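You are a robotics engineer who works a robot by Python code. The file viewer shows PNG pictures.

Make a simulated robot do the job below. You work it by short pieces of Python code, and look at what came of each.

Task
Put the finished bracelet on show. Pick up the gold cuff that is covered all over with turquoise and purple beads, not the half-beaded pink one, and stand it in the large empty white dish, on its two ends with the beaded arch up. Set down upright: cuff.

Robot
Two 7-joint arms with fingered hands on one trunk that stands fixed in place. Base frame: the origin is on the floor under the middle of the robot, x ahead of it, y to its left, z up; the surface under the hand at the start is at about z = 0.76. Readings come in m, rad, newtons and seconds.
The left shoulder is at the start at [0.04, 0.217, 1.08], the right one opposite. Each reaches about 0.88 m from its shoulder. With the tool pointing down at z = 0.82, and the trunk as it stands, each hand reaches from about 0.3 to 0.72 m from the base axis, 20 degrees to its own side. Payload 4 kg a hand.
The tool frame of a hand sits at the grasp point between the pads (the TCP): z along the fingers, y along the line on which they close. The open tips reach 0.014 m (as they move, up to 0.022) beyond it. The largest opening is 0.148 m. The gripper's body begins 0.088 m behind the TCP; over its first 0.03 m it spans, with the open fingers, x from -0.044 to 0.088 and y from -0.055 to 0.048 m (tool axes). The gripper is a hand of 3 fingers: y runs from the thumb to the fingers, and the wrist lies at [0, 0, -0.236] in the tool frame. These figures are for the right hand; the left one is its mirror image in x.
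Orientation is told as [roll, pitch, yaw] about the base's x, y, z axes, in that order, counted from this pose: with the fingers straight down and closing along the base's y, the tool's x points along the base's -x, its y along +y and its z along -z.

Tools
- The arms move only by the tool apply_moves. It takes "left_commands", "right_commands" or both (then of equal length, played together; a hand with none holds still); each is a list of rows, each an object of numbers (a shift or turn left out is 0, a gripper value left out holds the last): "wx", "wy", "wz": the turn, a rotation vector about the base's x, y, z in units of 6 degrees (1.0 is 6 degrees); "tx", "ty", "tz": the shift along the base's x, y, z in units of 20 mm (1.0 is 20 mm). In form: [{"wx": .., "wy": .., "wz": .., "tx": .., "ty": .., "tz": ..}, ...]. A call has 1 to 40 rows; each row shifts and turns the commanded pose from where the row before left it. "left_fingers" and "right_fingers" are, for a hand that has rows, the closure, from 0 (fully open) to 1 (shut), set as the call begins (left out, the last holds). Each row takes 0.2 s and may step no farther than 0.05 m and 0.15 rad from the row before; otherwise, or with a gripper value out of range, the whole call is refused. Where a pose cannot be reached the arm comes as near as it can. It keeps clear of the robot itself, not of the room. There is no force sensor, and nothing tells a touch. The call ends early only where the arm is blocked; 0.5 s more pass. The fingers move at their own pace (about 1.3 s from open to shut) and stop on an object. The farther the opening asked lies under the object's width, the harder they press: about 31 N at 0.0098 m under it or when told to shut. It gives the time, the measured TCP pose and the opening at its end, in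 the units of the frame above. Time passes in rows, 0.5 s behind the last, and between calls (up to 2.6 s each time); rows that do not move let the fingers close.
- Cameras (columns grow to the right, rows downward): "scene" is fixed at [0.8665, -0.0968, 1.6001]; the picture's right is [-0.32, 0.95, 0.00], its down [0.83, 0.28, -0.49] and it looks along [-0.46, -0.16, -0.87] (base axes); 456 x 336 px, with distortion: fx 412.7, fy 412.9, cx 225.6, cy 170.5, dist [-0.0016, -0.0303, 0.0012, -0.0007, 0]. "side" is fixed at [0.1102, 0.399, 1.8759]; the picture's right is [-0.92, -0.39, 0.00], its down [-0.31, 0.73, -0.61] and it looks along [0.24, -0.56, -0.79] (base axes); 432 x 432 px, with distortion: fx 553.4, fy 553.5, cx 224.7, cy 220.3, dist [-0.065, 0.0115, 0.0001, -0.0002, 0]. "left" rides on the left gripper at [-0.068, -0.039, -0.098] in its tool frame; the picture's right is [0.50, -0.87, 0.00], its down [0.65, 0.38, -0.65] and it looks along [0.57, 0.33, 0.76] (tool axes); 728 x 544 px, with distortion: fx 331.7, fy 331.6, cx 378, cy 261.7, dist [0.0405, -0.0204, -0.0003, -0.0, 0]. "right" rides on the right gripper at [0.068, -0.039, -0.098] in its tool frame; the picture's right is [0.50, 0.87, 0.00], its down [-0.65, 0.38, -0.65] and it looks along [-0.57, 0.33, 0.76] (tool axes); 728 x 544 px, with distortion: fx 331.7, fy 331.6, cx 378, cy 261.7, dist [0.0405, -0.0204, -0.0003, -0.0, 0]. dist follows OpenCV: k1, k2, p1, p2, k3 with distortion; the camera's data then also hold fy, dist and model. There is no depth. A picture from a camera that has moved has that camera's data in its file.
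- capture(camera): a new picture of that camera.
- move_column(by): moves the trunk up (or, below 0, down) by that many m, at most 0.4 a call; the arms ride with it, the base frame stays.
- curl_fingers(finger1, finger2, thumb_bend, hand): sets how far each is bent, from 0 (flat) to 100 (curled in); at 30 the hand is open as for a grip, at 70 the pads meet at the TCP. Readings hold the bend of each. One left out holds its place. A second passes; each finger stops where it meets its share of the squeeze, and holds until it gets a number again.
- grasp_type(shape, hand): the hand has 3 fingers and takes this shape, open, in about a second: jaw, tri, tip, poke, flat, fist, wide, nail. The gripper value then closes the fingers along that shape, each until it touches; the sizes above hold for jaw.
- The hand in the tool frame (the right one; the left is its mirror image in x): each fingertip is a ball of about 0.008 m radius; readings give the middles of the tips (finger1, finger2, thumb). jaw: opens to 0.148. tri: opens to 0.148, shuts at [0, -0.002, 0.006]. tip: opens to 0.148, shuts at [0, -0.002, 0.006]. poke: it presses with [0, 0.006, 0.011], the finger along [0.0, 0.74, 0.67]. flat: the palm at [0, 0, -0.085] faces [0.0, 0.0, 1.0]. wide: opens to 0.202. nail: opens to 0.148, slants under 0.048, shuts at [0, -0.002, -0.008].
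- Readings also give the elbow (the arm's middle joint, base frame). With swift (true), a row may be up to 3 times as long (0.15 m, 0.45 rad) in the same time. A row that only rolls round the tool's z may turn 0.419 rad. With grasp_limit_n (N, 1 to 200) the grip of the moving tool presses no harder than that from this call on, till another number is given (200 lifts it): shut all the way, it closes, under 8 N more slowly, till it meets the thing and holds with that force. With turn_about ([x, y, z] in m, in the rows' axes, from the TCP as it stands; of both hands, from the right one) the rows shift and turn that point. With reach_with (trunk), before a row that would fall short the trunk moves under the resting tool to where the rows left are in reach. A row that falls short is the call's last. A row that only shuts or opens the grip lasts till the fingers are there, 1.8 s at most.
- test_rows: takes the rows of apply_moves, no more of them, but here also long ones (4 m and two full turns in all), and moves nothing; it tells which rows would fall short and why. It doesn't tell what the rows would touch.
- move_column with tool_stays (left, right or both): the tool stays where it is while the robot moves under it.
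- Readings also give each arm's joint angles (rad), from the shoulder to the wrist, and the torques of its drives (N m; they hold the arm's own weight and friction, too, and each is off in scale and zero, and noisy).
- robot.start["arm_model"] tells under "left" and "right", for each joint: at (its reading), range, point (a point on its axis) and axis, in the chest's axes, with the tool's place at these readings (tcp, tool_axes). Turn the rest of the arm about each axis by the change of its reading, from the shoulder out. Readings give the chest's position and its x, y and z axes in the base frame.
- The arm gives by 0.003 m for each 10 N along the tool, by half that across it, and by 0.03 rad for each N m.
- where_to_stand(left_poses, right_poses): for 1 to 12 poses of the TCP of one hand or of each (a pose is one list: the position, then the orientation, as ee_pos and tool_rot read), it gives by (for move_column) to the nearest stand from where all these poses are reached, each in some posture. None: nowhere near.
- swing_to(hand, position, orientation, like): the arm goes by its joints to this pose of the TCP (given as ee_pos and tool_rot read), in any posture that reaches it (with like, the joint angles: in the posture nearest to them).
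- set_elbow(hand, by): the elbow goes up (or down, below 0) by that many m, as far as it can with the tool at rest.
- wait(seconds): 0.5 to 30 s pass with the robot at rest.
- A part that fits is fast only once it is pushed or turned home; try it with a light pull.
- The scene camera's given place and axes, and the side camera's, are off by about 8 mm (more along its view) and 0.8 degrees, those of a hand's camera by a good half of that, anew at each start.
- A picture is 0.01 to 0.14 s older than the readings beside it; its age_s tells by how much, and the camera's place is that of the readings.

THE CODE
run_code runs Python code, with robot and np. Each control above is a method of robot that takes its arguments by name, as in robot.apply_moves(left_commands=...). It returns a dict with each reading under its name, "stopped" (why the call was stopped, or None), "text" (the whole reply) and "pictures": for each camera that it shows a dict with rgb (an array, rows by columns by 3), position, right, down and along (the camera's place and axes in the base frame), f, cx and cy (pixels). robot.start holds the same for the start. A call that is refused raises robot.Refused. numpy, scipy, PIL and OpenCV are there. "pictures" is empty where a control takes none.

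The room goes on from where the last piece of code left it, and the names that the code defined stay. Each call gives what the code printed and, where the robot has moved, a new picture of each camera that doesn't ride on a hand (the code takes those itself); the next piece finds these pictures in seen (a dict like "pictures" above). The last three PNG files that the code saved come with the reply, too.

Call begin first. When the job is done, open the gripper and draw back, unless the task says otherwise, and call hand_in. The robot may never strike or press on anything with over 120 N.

Request:
begin()

```text
The code runs in /workdir/runs/start0.
time_s: 0.0
left_ee_pos: [0.4785, 0.0506, 0.9973]
left_tool_rot: [0.002, 0.001, 0.0]
left_opening: 0.1479
left_shape: jaw
left_bend: [30.0, 30.0, 30.0]
left_fingertips: [[-0.0704, 0.0409, 0.0057], [0.0711, 0.0408, 0.0067], [-0.0001, -0.0818, 0.0058]]
left_joint angles: [1.995, 0.337, -1.689, 1.632, -1.792, 1.915, -0.916]
left_joint torques: [18.86, -0.36, 7.12, -2.39, -0.05, 0.3, 0.08]
left_elbow: [0.3643, 0.3106, 1.2231]
right_ee_pos: [0.2198, -0.5652, 1.0178]
right_tool_rot: [0.002, 0.002, 0.0]
right_opening: 0.1478
right_shape: jaw
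right_bend: [30.0, 30.0, 30.0]
right_fingertips: [[0.0703, 0.0404, 0.0063], [-0.071, 0.0408, 0.006], [0.0002, -0.0815, 0.0056]]
right_joint angles: [1.866, 0.264, 1.169, 1.909, 0.41, 2.208, -1.478]
right_joint torques: [11.67, -3.08, -5.91, -0.92, 0.04, -0.08, 0.05]
right_elbow: [0.3647, -0.339, 1.1914]
trunk travel left (down, up): [-0.25, 0.256]
chest position: [0.0049, -0.0012, 1.0779]
chest axes: [[1.0, 0.0002, -0.0043], [-0.0002, 1.0, 0.0012], [0.0043, -0.0012, 1.0]]
at 0 s; pictures: scene, side
```

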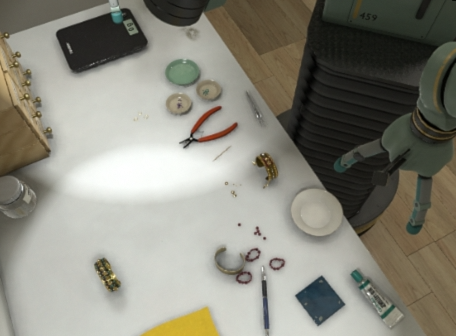

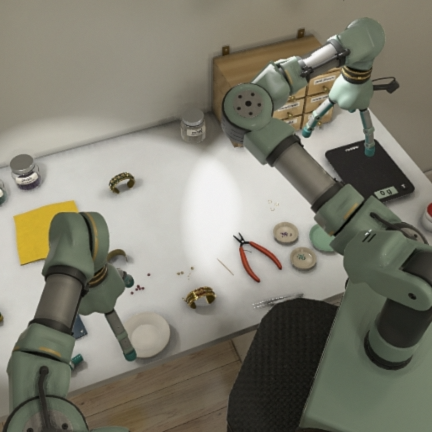

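```python
from PIL import Image
import cv2, json
print(robot.start.keys())
print(robot.start['arm_model'])
def save(p,name,scale=1,crop=None):
    im=Image.fromarray(np.asarray(p['rgb']).astype(np.uint8))
    if crop: im=im.crop(crop)
    if scale!=1: im=im.resize((int(im.width*scale),int(im.height*scale)),Image.LANCZOS)
    im.save(name)
for k,p in robot.start['pictures'].items():
    print(k,{a:b for a,b in p.items() if a!='rgb'})
r=robot.capture(camera='left'); print(r.keys())
pl=r['pictures']['left']; print({a:b for a,b in pl.items() if a!='rgb'})
save(pl,'l.png',1.5)
save(robot.start['pictures']['scene'],'scene.png',3)
save(robot.start['pictures']['side'],'side.png',2.5)
```

```text
dict_keys(['stopped', 'text', 'time_s', 'left_ee_pos', 'left_tool_rot', 'left_opening', 'left_shape', 'left_bend', 'left_fingertips', 'left_joint angles', 'left_joint torques', 'left_elbow', 'right_ee_pos', 'right_tool_rot', 'right_opening', 'right_shape', 'right_bend', 'right_fingertips', 'right_joint angles', 'right_joint torques', 'right_elbow', 'trunk travel left (down, up)', 'chest position', 'chest axes', 'pictures', 'arm_model'])
{'left': {'at': [1.99509, 0.33685, -1.68896, 1.63188, -1.79176, 1.9148, -0.91647], 'range': [[-1.15192, 2.96706], [-0.40143, 2.56563], [-2.56563, 2.56563], [0.03491, 2.51327], [-2.86234, 2.86234], [-2.86234, 2.86234], [-3.00197, 3.00197]], 'point': [[0.0353, 0.1477, 0.0008], [0.0353, 0.2179, 0.0007], [0.1294, 0.2542, 0.0436], [0.3593, 0.3106, 0.1447], [0.4119, 0.2339, 0.1571], [0.4675, 0.0534, 0.1583], [0.4679, 0.0533, 0.1033]], 'axis': [[0.0, -1.0, 0.0012], [-0.4155, 0.0011, 0.9096], [-0.8585, -0.331, -0.3918], [0.3772, 0.1101, -0.9196], [-0.2945, 0.9556, -0.0064], [0.5229, 0.6879, 0.5033], [-0.0079, 0.0015, 1.0]], 'slides': [False, False, False, False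, False, False, False], 'tcp': [0.4694, 0.053, -0.0774], 'tool_axes': [[-1.0, -0.0002, -0.0079], [-0.0002, 1.0, -0.0015], [0.0079, -0.0015, -1.0]]}, 'right': {'at': [1.86558, 0.26424, 1.16937, 1.90939, 0.4105, 2.20732, -1.47917], 'range': [[-1.15192, 2.96706], [-0.40143, 2.56563], [-2.56563, 2.56563], [0.03491, 2.51327], [-2.86234, 2.86234], [-2.86234, 2.86234], [-3.00197, 3.00197]], 'point': [[0.0353, -0.1451, 0.0012], [0.0353, -0.2152, 0.0012], [0.1364, -0.2438, 0.0325], [0.3618, -0.3372, 0.1144], [0.3284, -0.4202, 0.1426], [0.2091, -0.5621, 0.1788], [0.2095, -0.5622, 0.1238]], 'axis': [[0.0, -1.0, 0.0012], [0.2947, -0.0012, -0.9556], [0.9224, -0.2608, 0.2848], [0.1738, -0.3783, -0.9092], [-0.6318, -0.7511, 0.1918], [0.083, -0.863, -0.4983], [0.0076, -0.0014, -1.0]], 'slides': [False, False, False, False, False, False, False], 'tcp': [0.2109, -0.5624, -0.0569], 'tool_axes': [[-1.0, 0.0001, -0.0076], [0.0001, 1.0, -0.0014], [0.0076, -0.0014, -1.0]]}}
scene {'position': array([ 0.8665, -0.0968,  1.6001]), 'right': array([-0.3201,  0.9474,  0.    ]), 'down': array([ 0.8272,  0.2795, -0.4874]), 'along': array([-0.4618, -0.156 , -0.8732]), 'f': 412.7, 'cx': 225.6, 'cy': 170.5, 'fy': 412.9, 'dist': array([-0.0016, -0.0303,  0.0012, -0.0007,  0.    ]), 'model': 'radial', 'age_s': 0.068}
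right {'position': array([ 0.1523, -0.605 ,  1.1162]), 'right': array([-5.003e-01,  8.659e-01, -2.000e-04]), 'down': array([0.6548, 0.3784, 0.6542]), 'along': array([ 0.5666,  0.3272, -0.7563]), 'f': 331.7, 'cx': 378.0, 'cy': 261.7, 'fy': 331.6, 'dist': array([ 0.0405, -0.0204, -0.0003, -0.    ,  0.    ]), 'model': 'radial', 'age_s': 0.025}
left {'position': array([0.5446, 0.0101, 1.0944]), 'right': array([-5.009e-01, -8.655e-01, -1.000e-04]), 'down': array([-0.6554,  0.3792,  0.6531]), 'along': array([-0.5654,  0.3272, -0.7572]), 'f': 331.7, 'cx': 378.0, 'cy': 261.7, 'fy': 331.6, 'dist': array([ 0.0405, -0.0204, -0.0003, -0.    ,  0.    ]), 'model': 'radial', 'age_s': 0.043}
side {'position': array([0.1102, 0.399 , 1.8759]), 'right': array([-0.922 , -0.3871,  0.    ]), 'down': array([-0.3062,  0.7294, -0.6117]), 'along': array([ 0.2368, -0.564 , -0.7911]), 'f': 553.4, 'cx': 224.7, 'cy': 220.3, 'fy': 553.5, 'dist': array([-0.065 ,  0.0115,  0.0001, -0.0002,  0.    ]), 'model': 'radial', 'age_s': 0.089}
dict_keys(['stopped', 'text', 'taken', 'pictures'])
{'position': array([0.5446, 0.0101, 1.0944]), 'right': array([-5.009e-01, -8.655e-01, -1.000e-04]), 'down': array([-0.6554,  0.3792,  0.6531]), 'along': array([-0.5654,  0.3272, -0.7572]), 'f': 331.7, 'cx': 378.0, 'cy': 261.7, 'fy': 331.6, 'dist': array([ 0.0405, -0.0204, -0.0003, -0.    ,  0.    ]), 'model': 'radial', 'age_s': 0.043}
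at 0 s; pictures: l.png, scene.png, side.png
```

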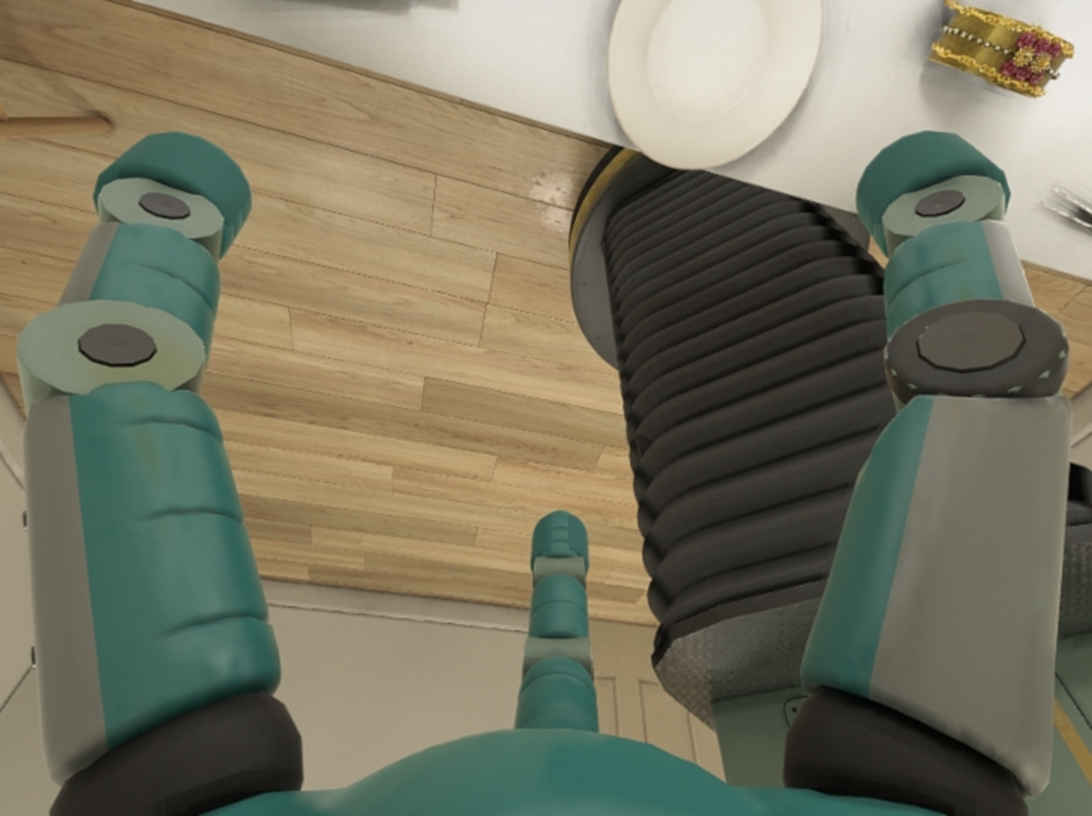

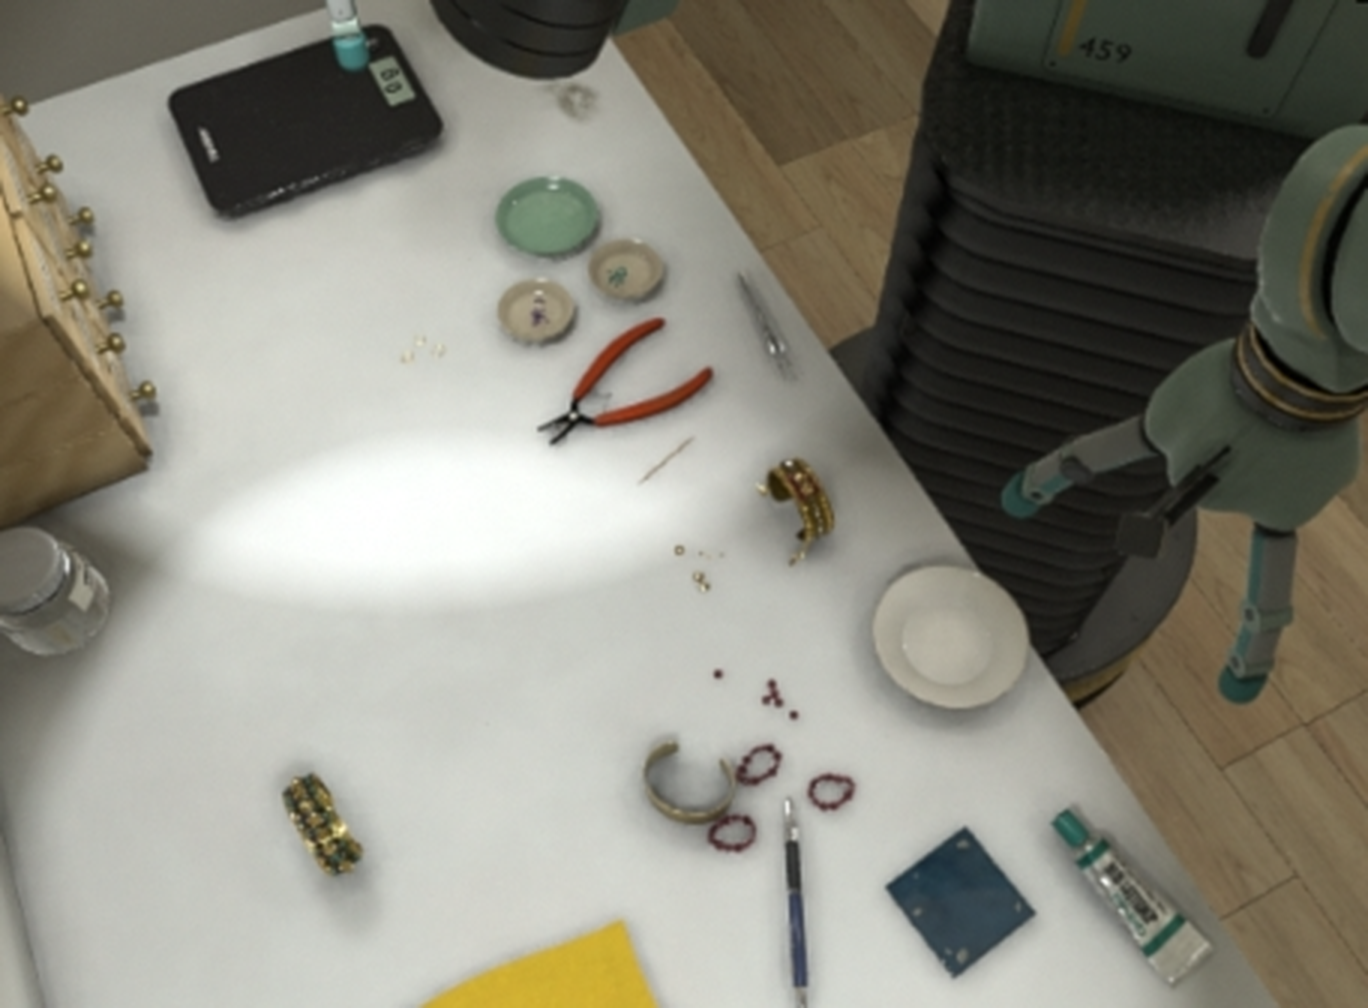

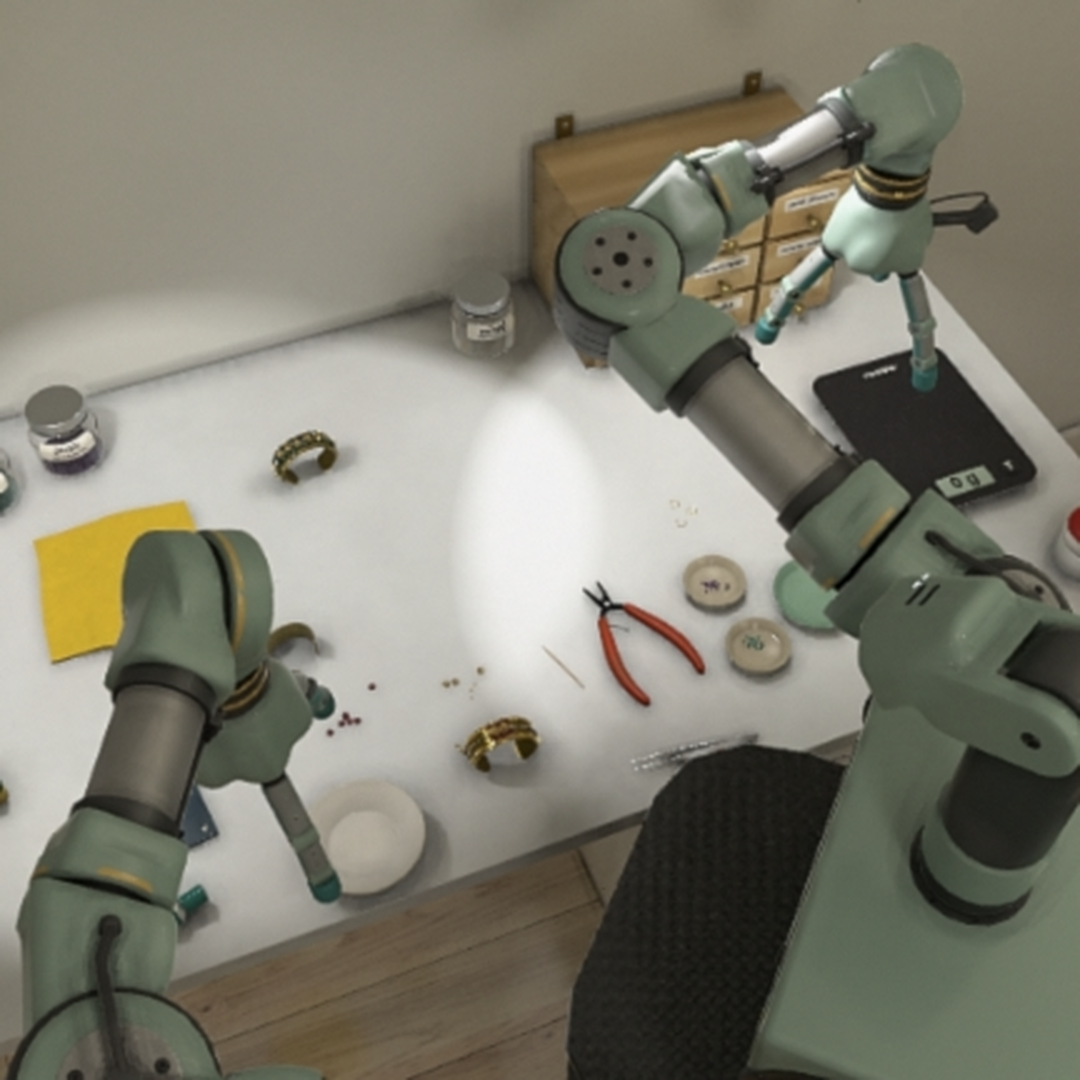

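```python
from scipy.spatial.transform import Rotation as Rot
def KD(p):
    K=np.array([[p['f'],0,p['cx']],[0,p.get('fy',p['f']),p['cy']],[0,0,1.]])
    return K,np.array(p.get('dist',np.zeros(5)),float)
def ray(p,u,v):
    K,D=KD(p)
    x,y=cv2.undistortPoints(np.array([[[u,v]]],float),K,D)[0,0]
    d=x*np.array(p['right'])+y*np.array(p['down'])+np.array(p['along'])
    return np.array(p['position']),d/np.linalg.norm(d)
def onz(p,u,v,z=0.76):
    o,d=ray(p,u,v); return o+d*(z-o[2])/d[2]
def proj(p,X):
    K,D=KD(p); X=np.atleast_2d(np.array(X,float))-np.array(p['position'])
    C=np.c_[X@np.array(p['right']),X@np.array(p['down']),X@np.array(p['along'])]
    return cv2.projectPoints(C,np.zeros(3),np.zeros(3),K,D)[0][:,0,:]
def tri(obs):
    A=np.zeros((3,3));b=np.zeros(3);rs=[]
    for p,u,v in obs:
        o,d=ray(p,u,v);M=np.eye(3)-np.outer(d,d);A+=M;b+=M@o;rs.append((o,M))
    X=np.linalg.solve(A,b)
    return X,[float(np.linalg.norm(M@(X-o))) for o,M in rs]
np.set_printoptions(precision=4,suppress=True)
S=robot.start['pictures']['scene'];Sd=robot.start['pictures']['side']
for n,a,b in [('cuff',(320,820),(303,445)),('dish',(948,642),(367,840)),('pink',(805,495),(502,732)),('pliers',(575,415),(607,604)),('bead',(718,674),(372,686)),('handle',(711,372),(648,702))]:
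    print(n,tri([(S,a[0]/3,a[1]/3),(Sd,b[0]/2.5,b[1]/2.5)]),onz(S,a[0]/3,a[1]/3),onz(Sd,b[0]/2.5,b[1]/2.5))
save(S,'a.png',10,(80,240,140,310)); save(Sd,'b.png',10,(95,155,155,210))
```

```text
cuff (array([ 0.7344, -0.3866,  0.8042]), [0.0022885572401317804, 0.002288557240131631]) [ 0.7282 -0.4004  0.76  ] [ 0.7597 -0.4216  0.76  ]
dish (array([ 0.4715, -0.0253,  0.7796]), [0.0004713537023844617, 0.0004713537023844794]) [ 0.4623 -0.0232  0.76  ] [ 0.4777 -0.0333  0.76  ]
pink (array([ 0.4014, -0.1546,  0.805 ]), [0.0014679854890590025, 0.0014679854890589641]) [ 0.376  -0.1565  0.76  ] [ 0.4131 -0.1794  0.76  ]
pliers (array([ 0.3733, -0.3471,  0.7729]), [0.003014017888752249, 0.003014017888752305]) [ 0.3636 -0.354   0.76  ] [ 0.3771 -0.3525  0.76  ]
bead (array([ 0.5439, -0.1739,  0.7682]), [0.0009769255976943285, 0.0009769255976942843]) [ 0.5402 -0.1755  0.76  ] [ 0.5475 -0.1772  0.76  ]
handle (array([ 0.2971, -0.258 ,  0.7714]), [0.0024132689157537186, 0.002413268915753796]) [ 0.2876 -0.2624  0.76  ] [ 0.2998 -0.2621  0.76  ]
at 0 s; pictures: a.png, b.png
```

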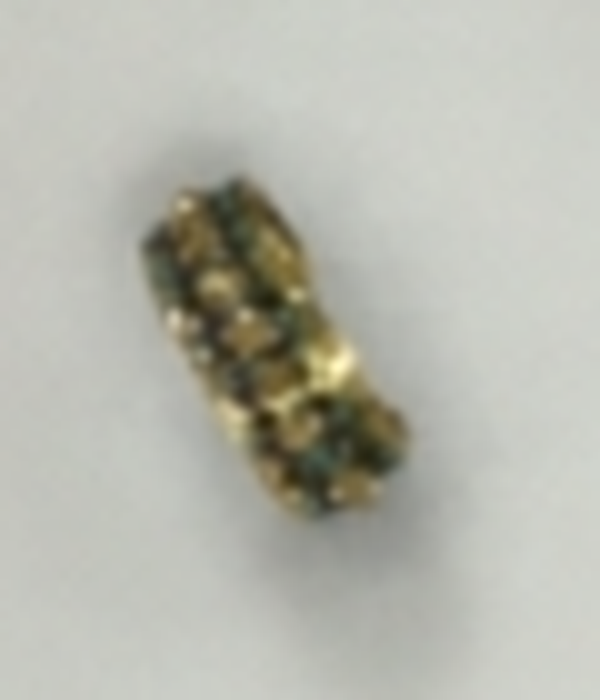

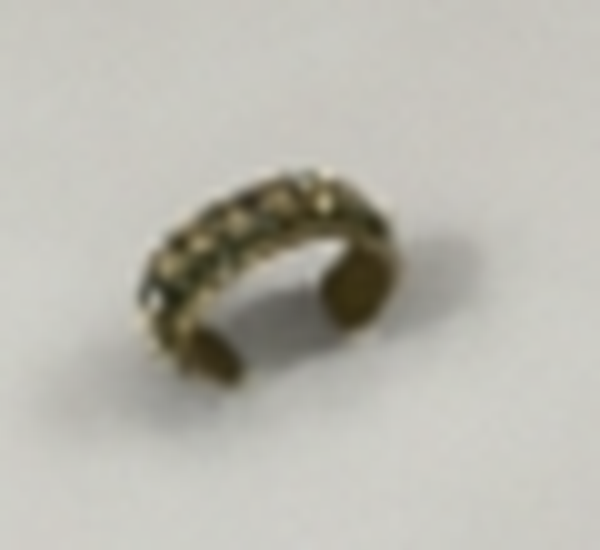

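```python
zt=0.765
for n,(u,v) in dict(far0=(0,418),far1=(270,348),far2=(440,297),near0=(190,975),near1=(640,815),near2=(850,735),jar=(483,340),jar2=(70,455),right1=(930,285),right2=(1080,455),boxfront=(595,365),boxfr2=(828,300),yel=(190,505),thing=(2,797)).items():
    print(n,onz(Sd,u/2.5,v/2.5,zt))
print('box top', tri([(S,25/3,160/3),(Sd,560/2.5,220/2.5)]))
print('jar top',tri([(S,15/3,570/3),(Sd,482/2.5,293/2.5)]))
print('cuff ends',onz(S,298/3,783/3,0.79),onz(S,343/3,865/3,0.79),onz(Sd,(95+21.5)/1,(155+37.5),zt),onz(Sd,95+35,155+32.5,zt))
print('dish',[onz(S,u/3,v/3,0.785) for u,v in [(873,635),(1029,640),(945,563),(955,708)]])
pr=robot.capture(camera='right')['pictures']['right'];save(pr,'r.png',1.5)
```

```text
far0 [ 1.0894 -0.3234  0.765 ]
far1 [ 0.8662 -0.5349  0.765 ]
far2 [ 0.7232 -0.6879  0.765 ]
near0 [0.5546 0.1352 0.765 ]
near1 [ 0.2642 -0.1469  0.765 ]
near2 [ 0.114  -0.2978  0.765 ]
jar [ 0.6453 -0.641   0.765 ]
jar2 [ 0.9839 -0.3078  0.765 ]
right1 [ 0.1908 -0.9366  0.765 ]
right2 [-0.0242 -0.7312  0.765 ]
boxfront [ 0.511  -0.6531  0.765 ]
boxfr2 [ 0.297  -0.8621  0.765 ]
yel [ 0.8249 -0.2982  0.765 ]
thing [0.7996 0.0612 0.765 ]
box top (array([ 0.5083, -0.5758,  1.0726]), [0.0356624685239291, 0.03566246852392909])
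jar top (array([ 0.6497, -0.6569,  0.8245]), [0.0022076338664362622, 0.002207633866436252])
cuff ends [ 0.7154 -0.4147  0.79  ] [ 0.7547 -0.3622  0.79  ] [ 0.7428 -0.3679  0.765 ] [ 0.7182 -0.3972  0.765 ]
dish [array([ 0.4862, -0.0773,  0.785 ]), array([0.4543, 0.0291, 0.785 ]), array([ 0.4132, -0.0412,  0.785 ]), array([ 0.5213, -0.0099,  0.785 ])]
at 0 s; pictures: r.png
```

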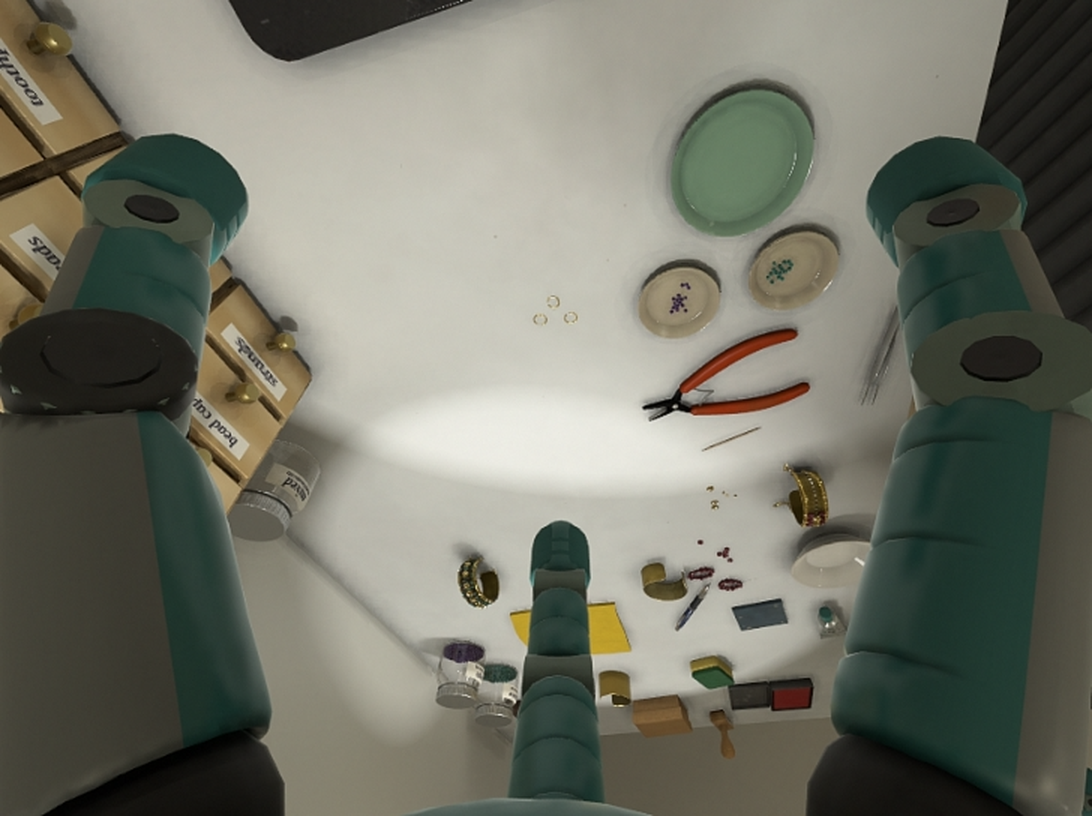

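```python
R0=np.diag([-1.,1,-1])
st=dict(robot.start)
def upd(r):
    for k,v in r.items():
        if k not in('pictures',): st[k]=v
    if r.get('stopped'): print('STOPPED:',r['stopped'])
    return r
def rpy2R(rpy): return Rot.from_euler('xyz',rpy).as_matrix()@R0
def R2rpy(R): return Rot.from_matrix(R@R0.T).as_euler('xyz')
def pose(h): return np.array(st[h+'_ee_pos'],float),rpy2R(st[h+'_tool_rot'])
def mkR(yaw,lean=0,az=0):
    # yaw of the tool about vertical, then lean: the fingers point towards azimuth az (deg)
    a=np.radians(az); ax=np.array([np.sin(a),-np.cos(a),0])
    return Rot.from_rotvec(ax*np.radians(lean)).as_matrix()@Rot.from_euler('z',np.radians(yaw)).as_matrix()@R0
def rows(p0,Ra,p1,Rb,step=0.03,rstep=0.1,n=None):
    d=np.array(p1)-p0; w=Rot.from_matrix(Rb@Ra.T).as_rotvec()
    if n is None: n=max(1,int(np.ceil(max(np.linalg.norm(d)/step,np.linalg.norm(w)/rstep))))
    t=d/n/0.02; ww=np.degrees(w)/n/6
    return [dict(tx=float(t[0]),ty=float(t[1]),tz=float(t[2]),wx=float(ww[0]),wy=float(ww[1]),wz=float(ww[2])) for _ in range(n)]
def show(h):
    print(h,'pos',st[h+'_ee_pos'],'rpy',st[h+'_tool_rot'],'open',st[h+'_opening'],'bend',st[h+'_bend'],'q',st[h+'_joint angles'],'elbow',st[h+'_elbow'],'chest',st['chest position'])
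def go(h,p,R=None,step=0.03,rstep=0.1,**kw):
    p0,Ra=pose(h)
    rs=rows(p0,Ra,p,Ra if R is None else R,step,rstep)
    for i in range(0,len(rs),40):
        r=upd(robot.apply_moves(**{h+'_commands':rs[i:i+40]},**kw))
        if r.get('stopped'): break
    show(h); return r
def test(h,wps):
    p0,Ra=pose(h); rs=[]
    for p,R in wps:
        rs+=rows(p0,Ra,p,R,n=1); p0,Ra=np.array(p),R
    r=robot.test_rows(**{h+'_commands':rs}); print(r['text']); return r
def cap(c): return robot.capture(camera=c)['pictures'][c]
print(mkR(0,25,-14)[:,2])
for yaw in (52,-128):
  for lean,az in [(15,-14),(20,-14),(25,-14),(25,-38),(30,-38)]:
    R=mkR(yaw,lean,az)
    r=robot.where_to_stand(right_poses=[[0.734,-0.387,0.80,*R2rpy(R)],[0.734,-0.387,0.87,*R2rpy(R)],[0.47,-0.025,0.81,*R2rpy(R)]])
    print(yaw,lean,az,r['text'])
```

```text
[ 0.4101 -0.1022 -0.9063]
52 15 -14 by: None
52 20 -14 by: None
52 25 -14 by: None
52 25 -38 by: None
52 30 -38 by: None
-128 15 -14 by: None
-128 20 -14 by: None
-128 25 -14 by: None
-128 25 -38 by: None
-128 30 -38 by: None
at 0 s; pictures: scene, side
```

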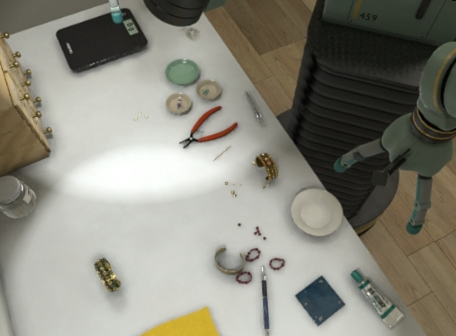

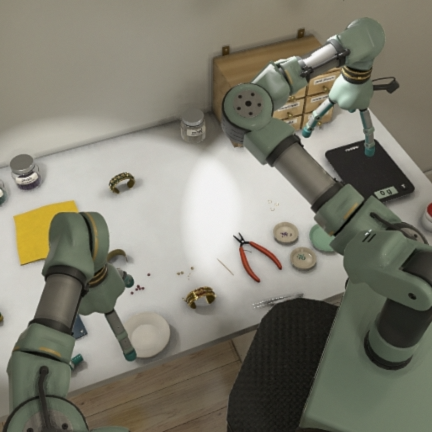

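```python
from scipy.optimize import least_squares
AM=robot.start['arm_model']
def fk(h,q,chest=None,full=False):
    m=AM[h]; Rm=np.eye(3); t=np.zeros(3); pts=[]
    for i in range(7):
        a=np.array(m['axis'][i]);a=a/np.linalg.norm(a);p=np.array(m['point'][i])
        pts.append(Rm@p+t)
        Ri=Rot.from_rotvec(a*(q[i]-m['at'][i])).as_matrix()
        t=Rm@(p-Ri@p)+t; Rm=Rm@Ri
    P=Rm@np.array(m['tcp'])+t; Rt=Rm@np.array(m['tool_axes']).T
    C=np.array(st['chest axes']).T; c=np.array(st['chest position'] if chest is None else chest)
    if full: return C@P+c,C@Rt,[C@x+c for x in pts]
    return C@P+c,C@Rt
print(fk('right',st['right_joint angles']))
def ik(h,p,R,q0,chest=None,w=0.002):
    lo,hi=np.array(AM[h]['range']).T
    def f(q):
        P,Rt=fk(h,q,chest)
        return np.r_[(P-p),0.2*Rot.from_matrix(Rt@R.T).as_rotvec(),w*(q-q0)]
    s=least_squares(f,np.clip(q0,lo+0.03,hi-0.03),bounds=(lo+0.02,hi-0.02))
    return s.x,np.linalg.norm(s.fun[:3]),np.linalg.norm(s.fun[3:6])/0.2
for P in ([0.734,-0.387,0.80],[0.47,-0.025,0.81]):
  for yaw in (52,-128):
    for lean,az in [(0,0),(20,-14),(25,-14),(30,-14),(30,-38),(35,-38)]:
        R=mkR(yaw,lean,az)
        r=robot.where_to_stand(right_poses=[[*P,*R2rpy(R)]])
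        q,e1,e2=ik('right',np.array(P),R,np.array(st['right_joint angles']))
        print(P,yaw,lean,az,r['text'],q.round(2),round(e1,4),round(e2,3))
```

```text
(array([ 0.2158, -0.5635,  1.0197]), array([[-1.    ,  0.001 ,  0.0037],
       [ 0.001 ,  1.    , -0.0003],
       [-0.0037, -0.0003, -1.    ]]))
[0.734, -0.387, 0.8] 52 0 0 by: None [ 1.5   0.16  1.62  0.19  1.09  1.58 -0.16] 0.03 0.171
[0.734, -0.387, 0.8] 52 20 -14 by: None [ 1.48  0.01  1.59  0.54  1.33  1.36 -0.3 ] 0.0001 0.001
[0.734, -0.387, 0.8] 52 25 -14 by: None [ 1.45 -0.1   1.54  0.78  1.5   1.31 -0.44] 0.0001 0.0
[0.734, -0.387, 0.8] 52 30 -14 by: 0.0 [ 1.42 -0.17  1.52  0.95  1.65  1.25 -0.55] 0.0001 0.0
[0.734, -0.387, 0.8] 52 30 -38 by: -0.1 [ 1.38 -0.19  1.38  0.83  1.46  1.22 -0.29] 0.0001 0.0
[0.734, -0.387, 0.8] 52 35 -38 by: -0.1 [ 1.33 -0.25  1.33  0.96  1.56  1.14 -0.32] 0.0001 0.0
[0.734, -0.387, 0.8] -128 0 0 by: None [1.5  0.16 1.56 0.19 1.15 1.59 2.98] 0.03 0.171
[0.734, -0.387, 0.8] -128 20 -14 by: None [1.46 0.   1.5  0.55 1.41 1.4  2.83] 0.0003 0.001
[0.734, -0.387, 0.8] -128 25 -14 by: None [ 1.44 -0.1   1.51  0.79  1.53  1.33  2.69] 0.0002 0.001
[0.734, -0.387, 0.8] -128 30 -14 by: 0.0 [ 1.44 -0.17  1.58  0.95  1.62  1.22  2.59] 0.0001 0.001
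[0.734, -0.387, 0.8] -128 30 -38 by: -0.1 [ 1.36 -0.19  1.31  0.84  1.5   1.25  2.85] 0.0002 0.001
[0.734, -0.387, 0.8] -128 35 -38 by: -0.1 [ 1.33 -0.25  1.32  0.96  1.57  1.14  2.82] 0.0001 0.001
[0.47, -0.025, 0.81] 52 0 0 by: 0.2 [ 1.49 -0.38  2.55  0.05 -0.28  2.39  0.12] 0.0762 0.425
[0.47, -0.025, 0.81] 52 20 -14 by: 0.0 [ 2.01 -0.38  2.55  1.8   1.19  1.41 -1.11] 0.1176 0.64
[0.47, -0.025, 0.81] 52 25 -14 by: 0.0 [ 2.02 -0.38  2.55  2.    1.41  1.45 -1.46] 0.1226 0.656
[0.47, -0.025, 0.81] 52 30 -14 by: 0.0 [ 2.01 -0.38  2.55  2.14  1.55  1.55 -1.76] 0.1267 0.666
[0.47, -0.025, 0.81] 52 30 -38 by: -0.1 [ 2.04 -0.38  2.55  1.94  1.36  1.32 -1.31] 0.1404 0.781
[0.47, -0.025, 0.81] 52 35 -38 by: -0.1 [ 2.04 -0.38  2.55  2.15  1.6   1.42 -1.75] 0.1475 0.807
[0.47, -0.025, 0.81] -128 0 0 by: 0.2 [ 1.71 -0.38  2.55  0.68  0.18  2.01  2.98] 0.0796 0.5
[0.47, -0.025, 0.81] -128 20 -14 by: 0.0 [ 2.01 -0.38  2.55  1.8   1.2   1.41  2.02] 0.1177 0.64
[0.47, -0.025, 0.81] -128 25 -14 by: 0.0 [ 2.02 -0.38  2.55  2.    1.41  1.45  1.68] 0.1227 0.656
[0.47, -0.025, 0.81] -128 30 -14 by: 0.0 [ 2.01 -0.38  2.55  2.14  1.55  1.55  1.38] 0.1267 0.666
[0.47, -0.025, 0.81] -128 30 -38 by: 0.0 [ 2.04 -0.38  2.55  1.94  1.36  1.32  1.82] 0.1405 0.781
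[0.47, -0.025, 0.81] -128 35 -38 by: -0.1 [ 2.04 -0.38  2.55  2.15  1.6   1.43  1.38] 0.1476 0.807
at 0 s; pictures: scene, side
```

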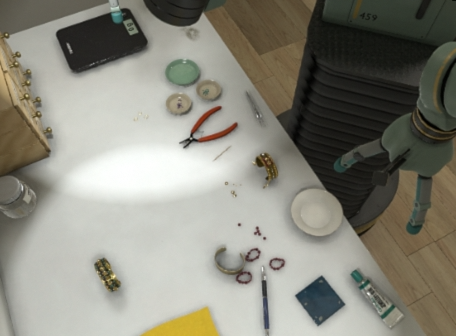

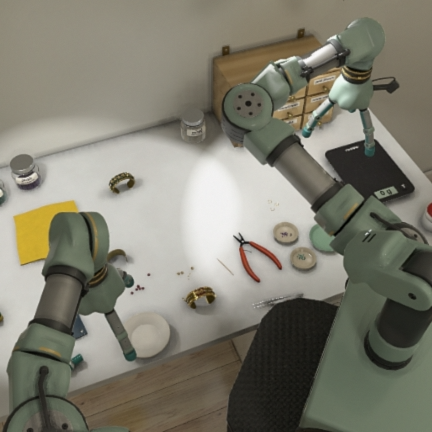

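```python
seed=np.array([1.9,0.5,-1.7,1.3,-1.5,1.6,0.0])
for P,cases in (([0.734,-0.387,0.80],[(52,20,-14),(52,25,-14),(52,30,-14),(52,30,-38),(-128,25,-14),(-128,30,-38)]),([0.47,-0.025,0.81],[(52,25,-14),(90,25,24),(52,30,-38),(110,30,20),(-90,25,24)]),([0.58,-0.36,0.98],[(52,25,-14),(0,25,-14)])):
    for yaw,lean,az in cases:
        R=mkR(yaw,lean,az)
        best=None
        for q7 in (-2,0,2):
          for q5 in (-1.5,1.5):
            s=seed.copy();s[6]=q7;s[4]=q5
            q,e1,e2=ik('right',np.array(P),R,s)
            if e1<0.001 and e2<0.01:
                print(P,yaw,lean,az,q.round(2),'elbow',fk('right',q,full=True)[2][3].round(2)); best=1;break
          if best: break
```

```text
[0.734, -0.387, 0.8] 52 20 -14 [ 1.53  0.46 -1.8   0.53 -1.84  1.28  0.4 ] elbow [ 0.38 -0.35  1.06]
[0.734, -0.387, 0.8] 52 25 -14 [ 1.48  0.58 -1.63  0.78 -2.11  1.24  0.59] elbow [ 0.36 -0.39  1.05]
[0.734, -0.387, 0.8] 52 30 -14 [ 1.38  0.64 -1.42  0.94 -2.36  1.26  0.69] elbow [ 0.35 -0.41  1.03]
[0.734, -0.387, 0.8] 52 30 -38 [ 1.46  0.52 -1.6   0.83 -2.45  1.39  0.71] elbow [ 0.37 -0.37  1.04]
[0.734, -0.387, 0.8] -128 25 -14 [ 1.59  0.56 -1.94  0.78 -1.82  1.1  -2.49] elbow [ 0.37 -0.39  1.07]
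[0.734, -0.387, 0.8] -128 30 -38 [ 1.63  0.48 -2.09  0.83 -2.01  1.15 -2.28] elbow [ 0.38 -0.36  1.08]
[0.47, -0.025, 0.81] 52 25 -14 [ 1.46  0.25 -1.63  2.02 -2.84  2.14  1.67] elbow [ 0.4  -0.28  1.04]
[0.47, -0.025, 0.81] 90 25 24 [ 1.25  0.43 -1.38  2.12 -2.84  1.96  0.95] elbow [ 0.37 -0.34  0.98]
[0.47, -0.025, 0.81] 52 30 -38 [ 1.53  0.11 -1.74  1.88 -2.84  2.3   1.59] elbow [ 0.41 -0.23  1.06]
[0.47, -0.025, 0.81] 110 30 20 [ 1.39  0.44 -1.59  2.18 -2.84  1.81  0.84] elbow [ 0.38 -0.34  1.02]
[0.47, -0.025, 0.81] -90 25 24 [ 1.67  0.4  -1.89  2.12 -2.49  1.42 -1.69] elbow [ 0.39 -0.33  1.1 ]
[0.58, -0.36, 0.98] 52 25 -14 [ 1.7   0.96 -1.39  1.7  -2.46  1.95  0.73] elbow [ 0.27 -0.5   1.11]
[0.58, -0.36, 0.98] 0 25 -14 [ 2.42  0.76 -2.55  1.7   2.06 -1.12 -0.54] elbow [ 0.24 -0.45  1.27]
at 0 s; pictures: none, as the robot has not moved
```

```python
go('left',[0.52,-0.04,0.92],mkR(0))
L1=cap('left');save(L1,'l1.png',1.5)
go('left',[0.47,0.02,0.90],mkR(60))
L2=cap('left');save(L2,'l2.png',1.5)
```

```text
left pos [0.5191, -0.0406, 0.9197] rpy [0.002, 0.003, 0.0] open 0.1479 bend [30.0, 30.0, 30.0] q [1.836, 0.073, -1.737, 1.34, -1.847, 1.805, -0.901] elbow [0.3965, 0.2137, 1.17] chest [0.0049, -0.0022, 1.0796]
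left pos [0.4705, 0.0218, 0.9022] rpy [-0.003, -0.002, 1.047] open 0.1479 bend [30.0, 30.0, 30.0] q [1.759, 0.293, -1.634, 1.721, -1.99, 1.861, 0.304] elbow [0.3919, 0.2936, 1.1471] chest [0.0048, -0.0017, 1.0782]
at 5 s; pictures: scene, side, l1.png, l2.png
```

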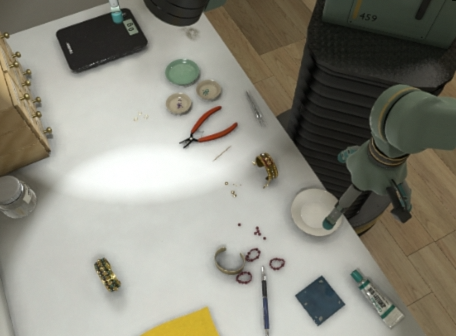

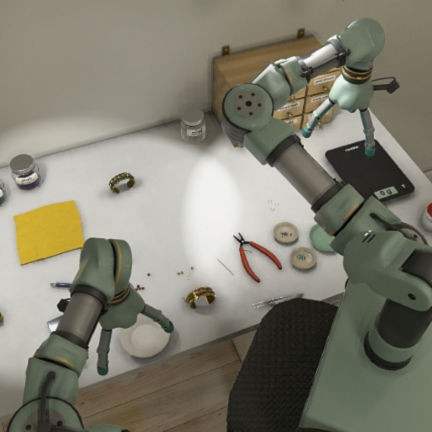

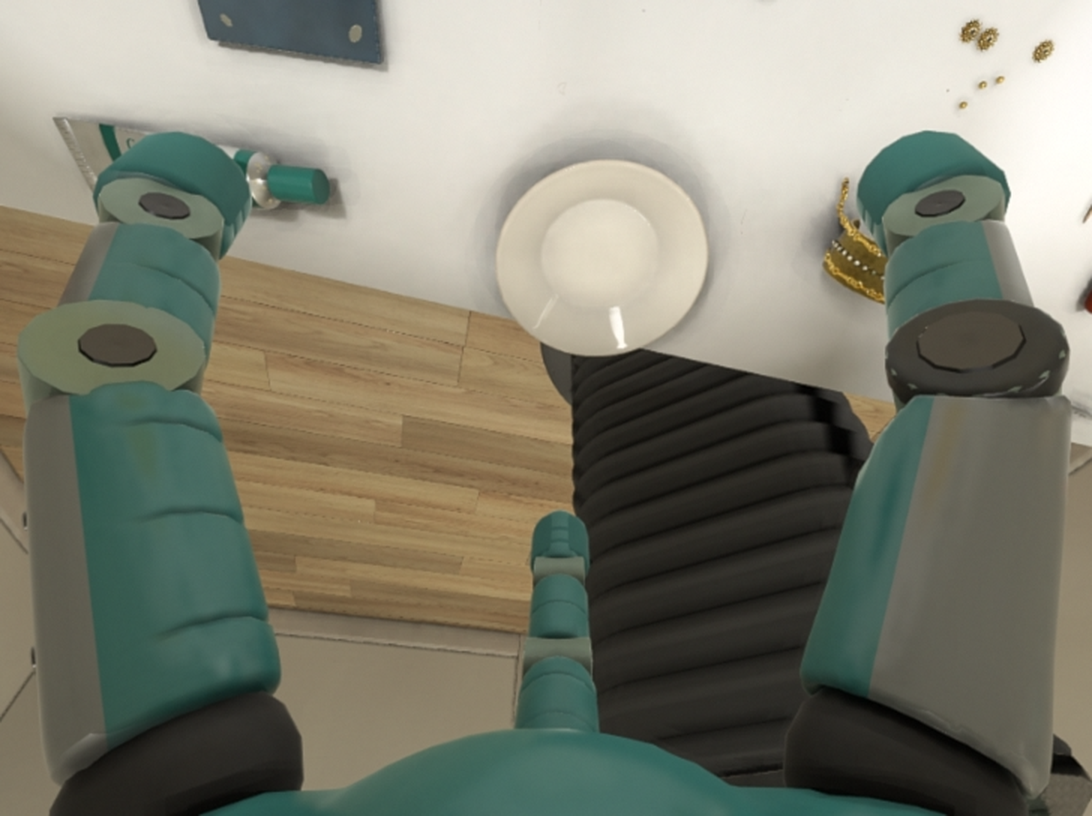

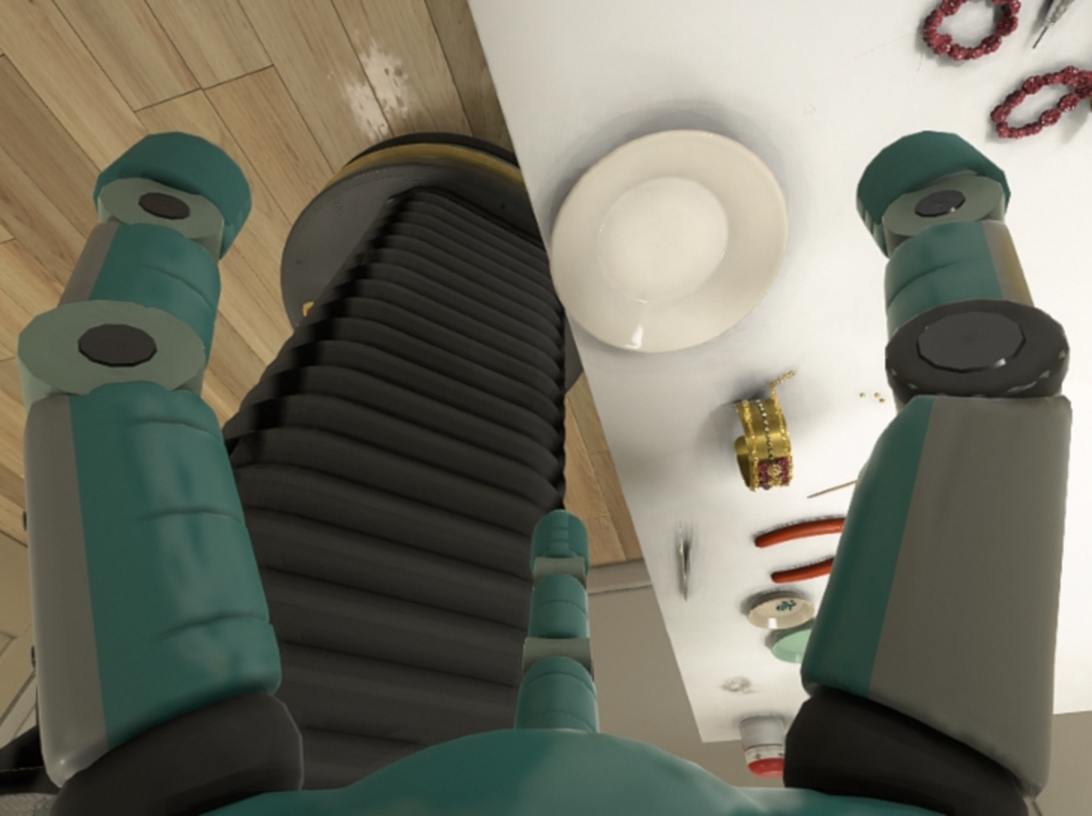

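```python
go('left',[0.45,-0.01,0.87],mkR(110))
L3=cap('left');save(L3,'l3.png',1.5)
save(L1,'l1.png',5,(320,90,490,250));save(L2,'l2.png',5,(355,75,535,245))
```

```text
left pos [0.4472, -0.0105, 0.869] rpy [-0.004, -0.001, 1.922] open 0.1479 bend [30.0, 30.0, 30.0] q [1.628, 0.222, -1.555, 1.756, -2.145, 1.936, 1.257] elbow [0.4027, 0.2693, 1.1008] chest [0.0047, -0.0018, 1.0782]
at 8 s; pictures: scene, side, l3.png, l1.png, l2.png
```

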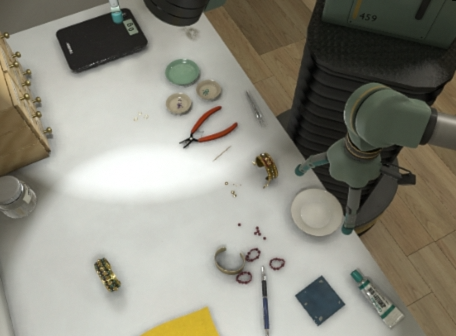

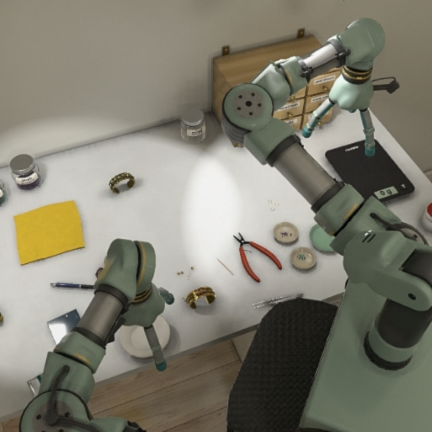

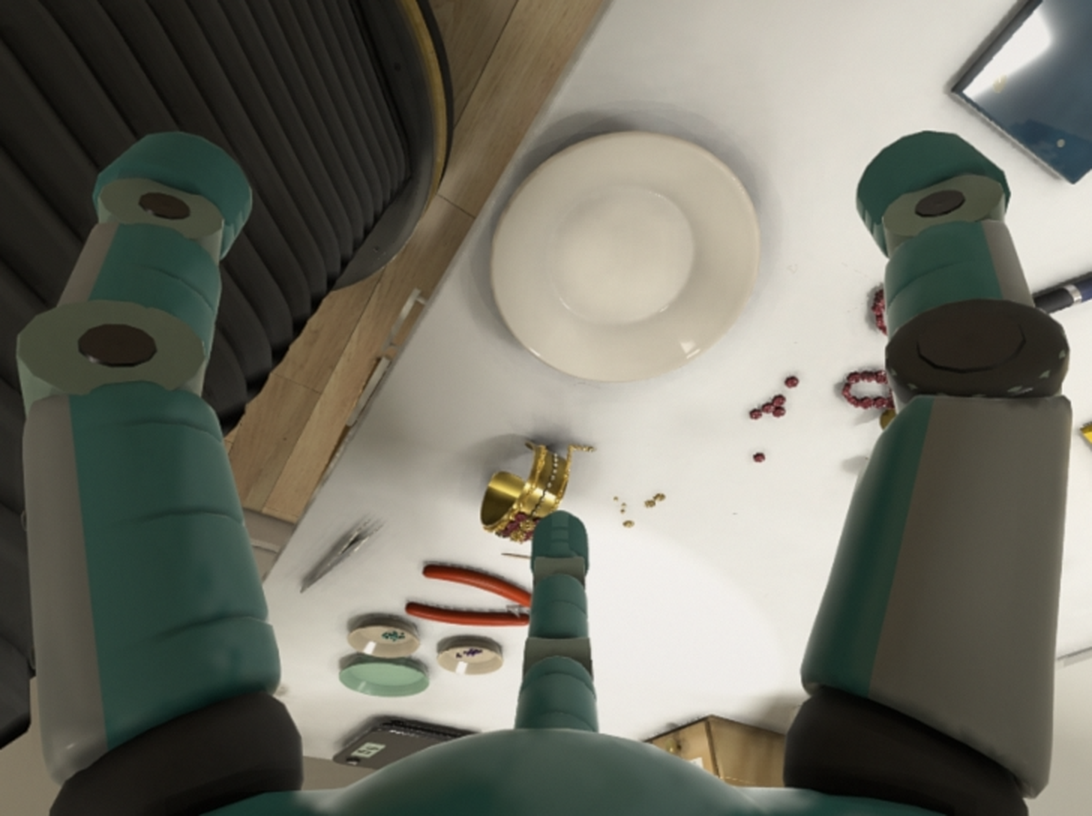

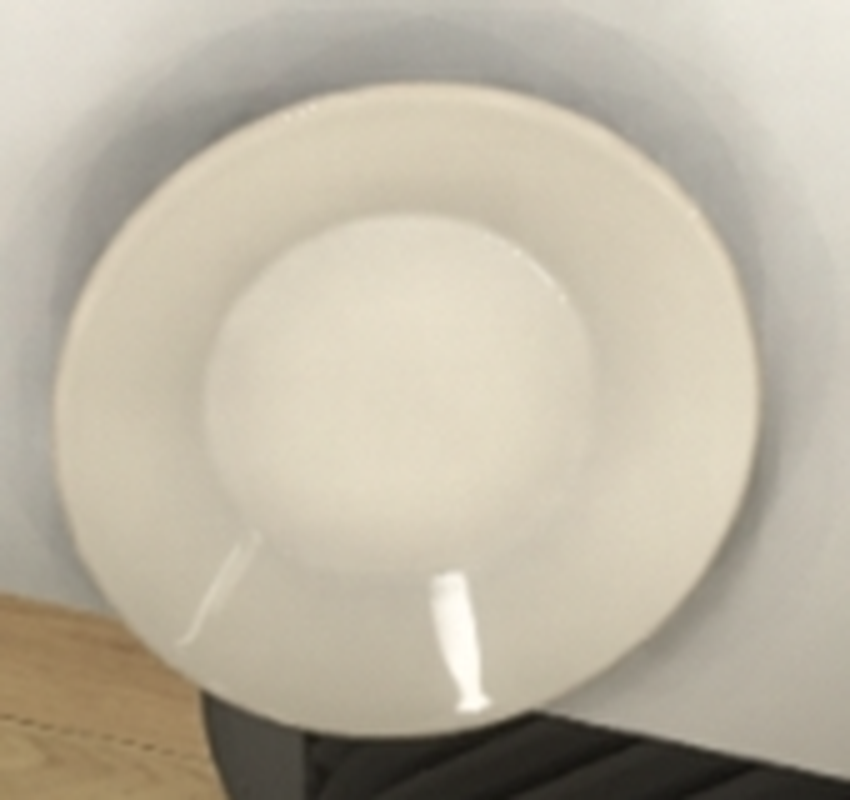

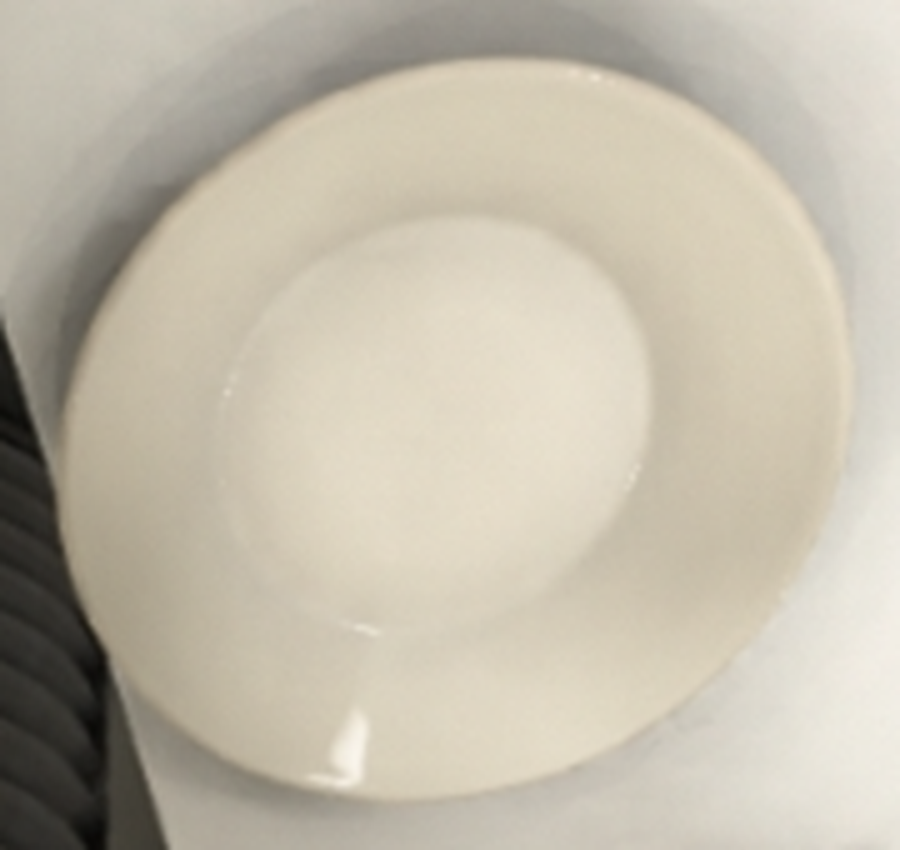

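```python
def cp(pts,o,s): return [((u+0.5)/s-0.5+o[0],(v+0.5)/s-0.5+o[1]) for u,v in pts]
rim=[(L1,cp([(55,430),(430,82),(761,400),(400,738),(150,192),(690,205),(655,635),(130,630)],(320,90),5)),
     (L2,cp([(58,490),(520,56),(853,380),(400,800),(170,205),(770,160),(735,660),(125,690)],(355,75),5)),
     (L3,cp([(491,260),(630,131),(760,240),(615,382),(530,170),(722,162),(720,340),(528,348)],(0,0),1.5))]
bot=[(L1,cp([(204,410),(410,213),(598,380),(400,578),(260,272),(545,272),(260,535)],(320,90),5)),
     (L2,cp([(220,440),(470,215),(652,400),(400,635),(290,280),(600,270),(590,565),(265,575)],(355,75),5)),
     (L3,cp([(552,255),(622,187),(695,252),(620,323)],(0,0),1.5))]
def fitcirc(obs,x0):
    def f(x):
        return [np.linalg.norm(onz(p,u,v,x[2])[:2]-x[:2])-x[3] for p,pts in obs for u,v in pts]
    s=least_squares(f,x0); return s.x,np.abs(s.fun).max()
print('rim',fitcirc(rim,[0.47,-0.025,0.785,0.055]));print('bot',fitcirc(bot,[0.47,-0.025,0.77,0.03]))
print('bead',tri([(L3,759/1.5,457/1.5),(S,718/3,674/3),(Sd,372/2.5,686/2.5)]))
print('goldbead',tri([(L3,628/1.5,523/1.5),(L1,1043/1.5,50/1.5)]))
go('left',[0.45,0.10,1.0],mkR(110))
go('left',[0.45,0.15,1.05],mkR(110,45,-45))
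L4=cap('left');save(L4,'l4.png',1.5)
```

```text
rim (array([ 0.4686, -0.0353,  0.7764,  0.0557]), np.float64(0.0027204015528297792))
bot (array([ 0.469 , -0.0355,  0.7612,  0.0324]), np.float64(0.002346192236970527))
bead (array([ 0.5413, -0.175 ,  0.7652]), [0.0047817951492896095, 0.0009094908443252409, 0.004053345531405399])
goldbead (array([ 0.4537, -0.2473,  0.7513]), [0.001827585383673998, 0.0018275853836740128])
left pos [0.451, 0.1, 0.9996] rpy [0.0, -0.002, 1.92] open 0.1479 bend [30.0, 30.0, 30.0] q [1.881, 0.49, -1.492, 1.81, -1.986, 2.131, 0.969] elbow [0.3591, 0.3614, 1.1886] chest [0.0051, -0.0008, 1.0808]
left pos [0.4506, 0.1511, 1.05] rpy [-0.396, 0.695, 1.777] open 0.1479 bend [30.0, 30.0, 30.0] q [1.581, 1.005, -1.019, 2.314, -2.054, 1.559, 1.251] elbow [0.2543, 0.5109, 1.1004] chest [0.0046, -0.0005, 1.0827]
at 12 s; pictures: scene, side, l4.png
```

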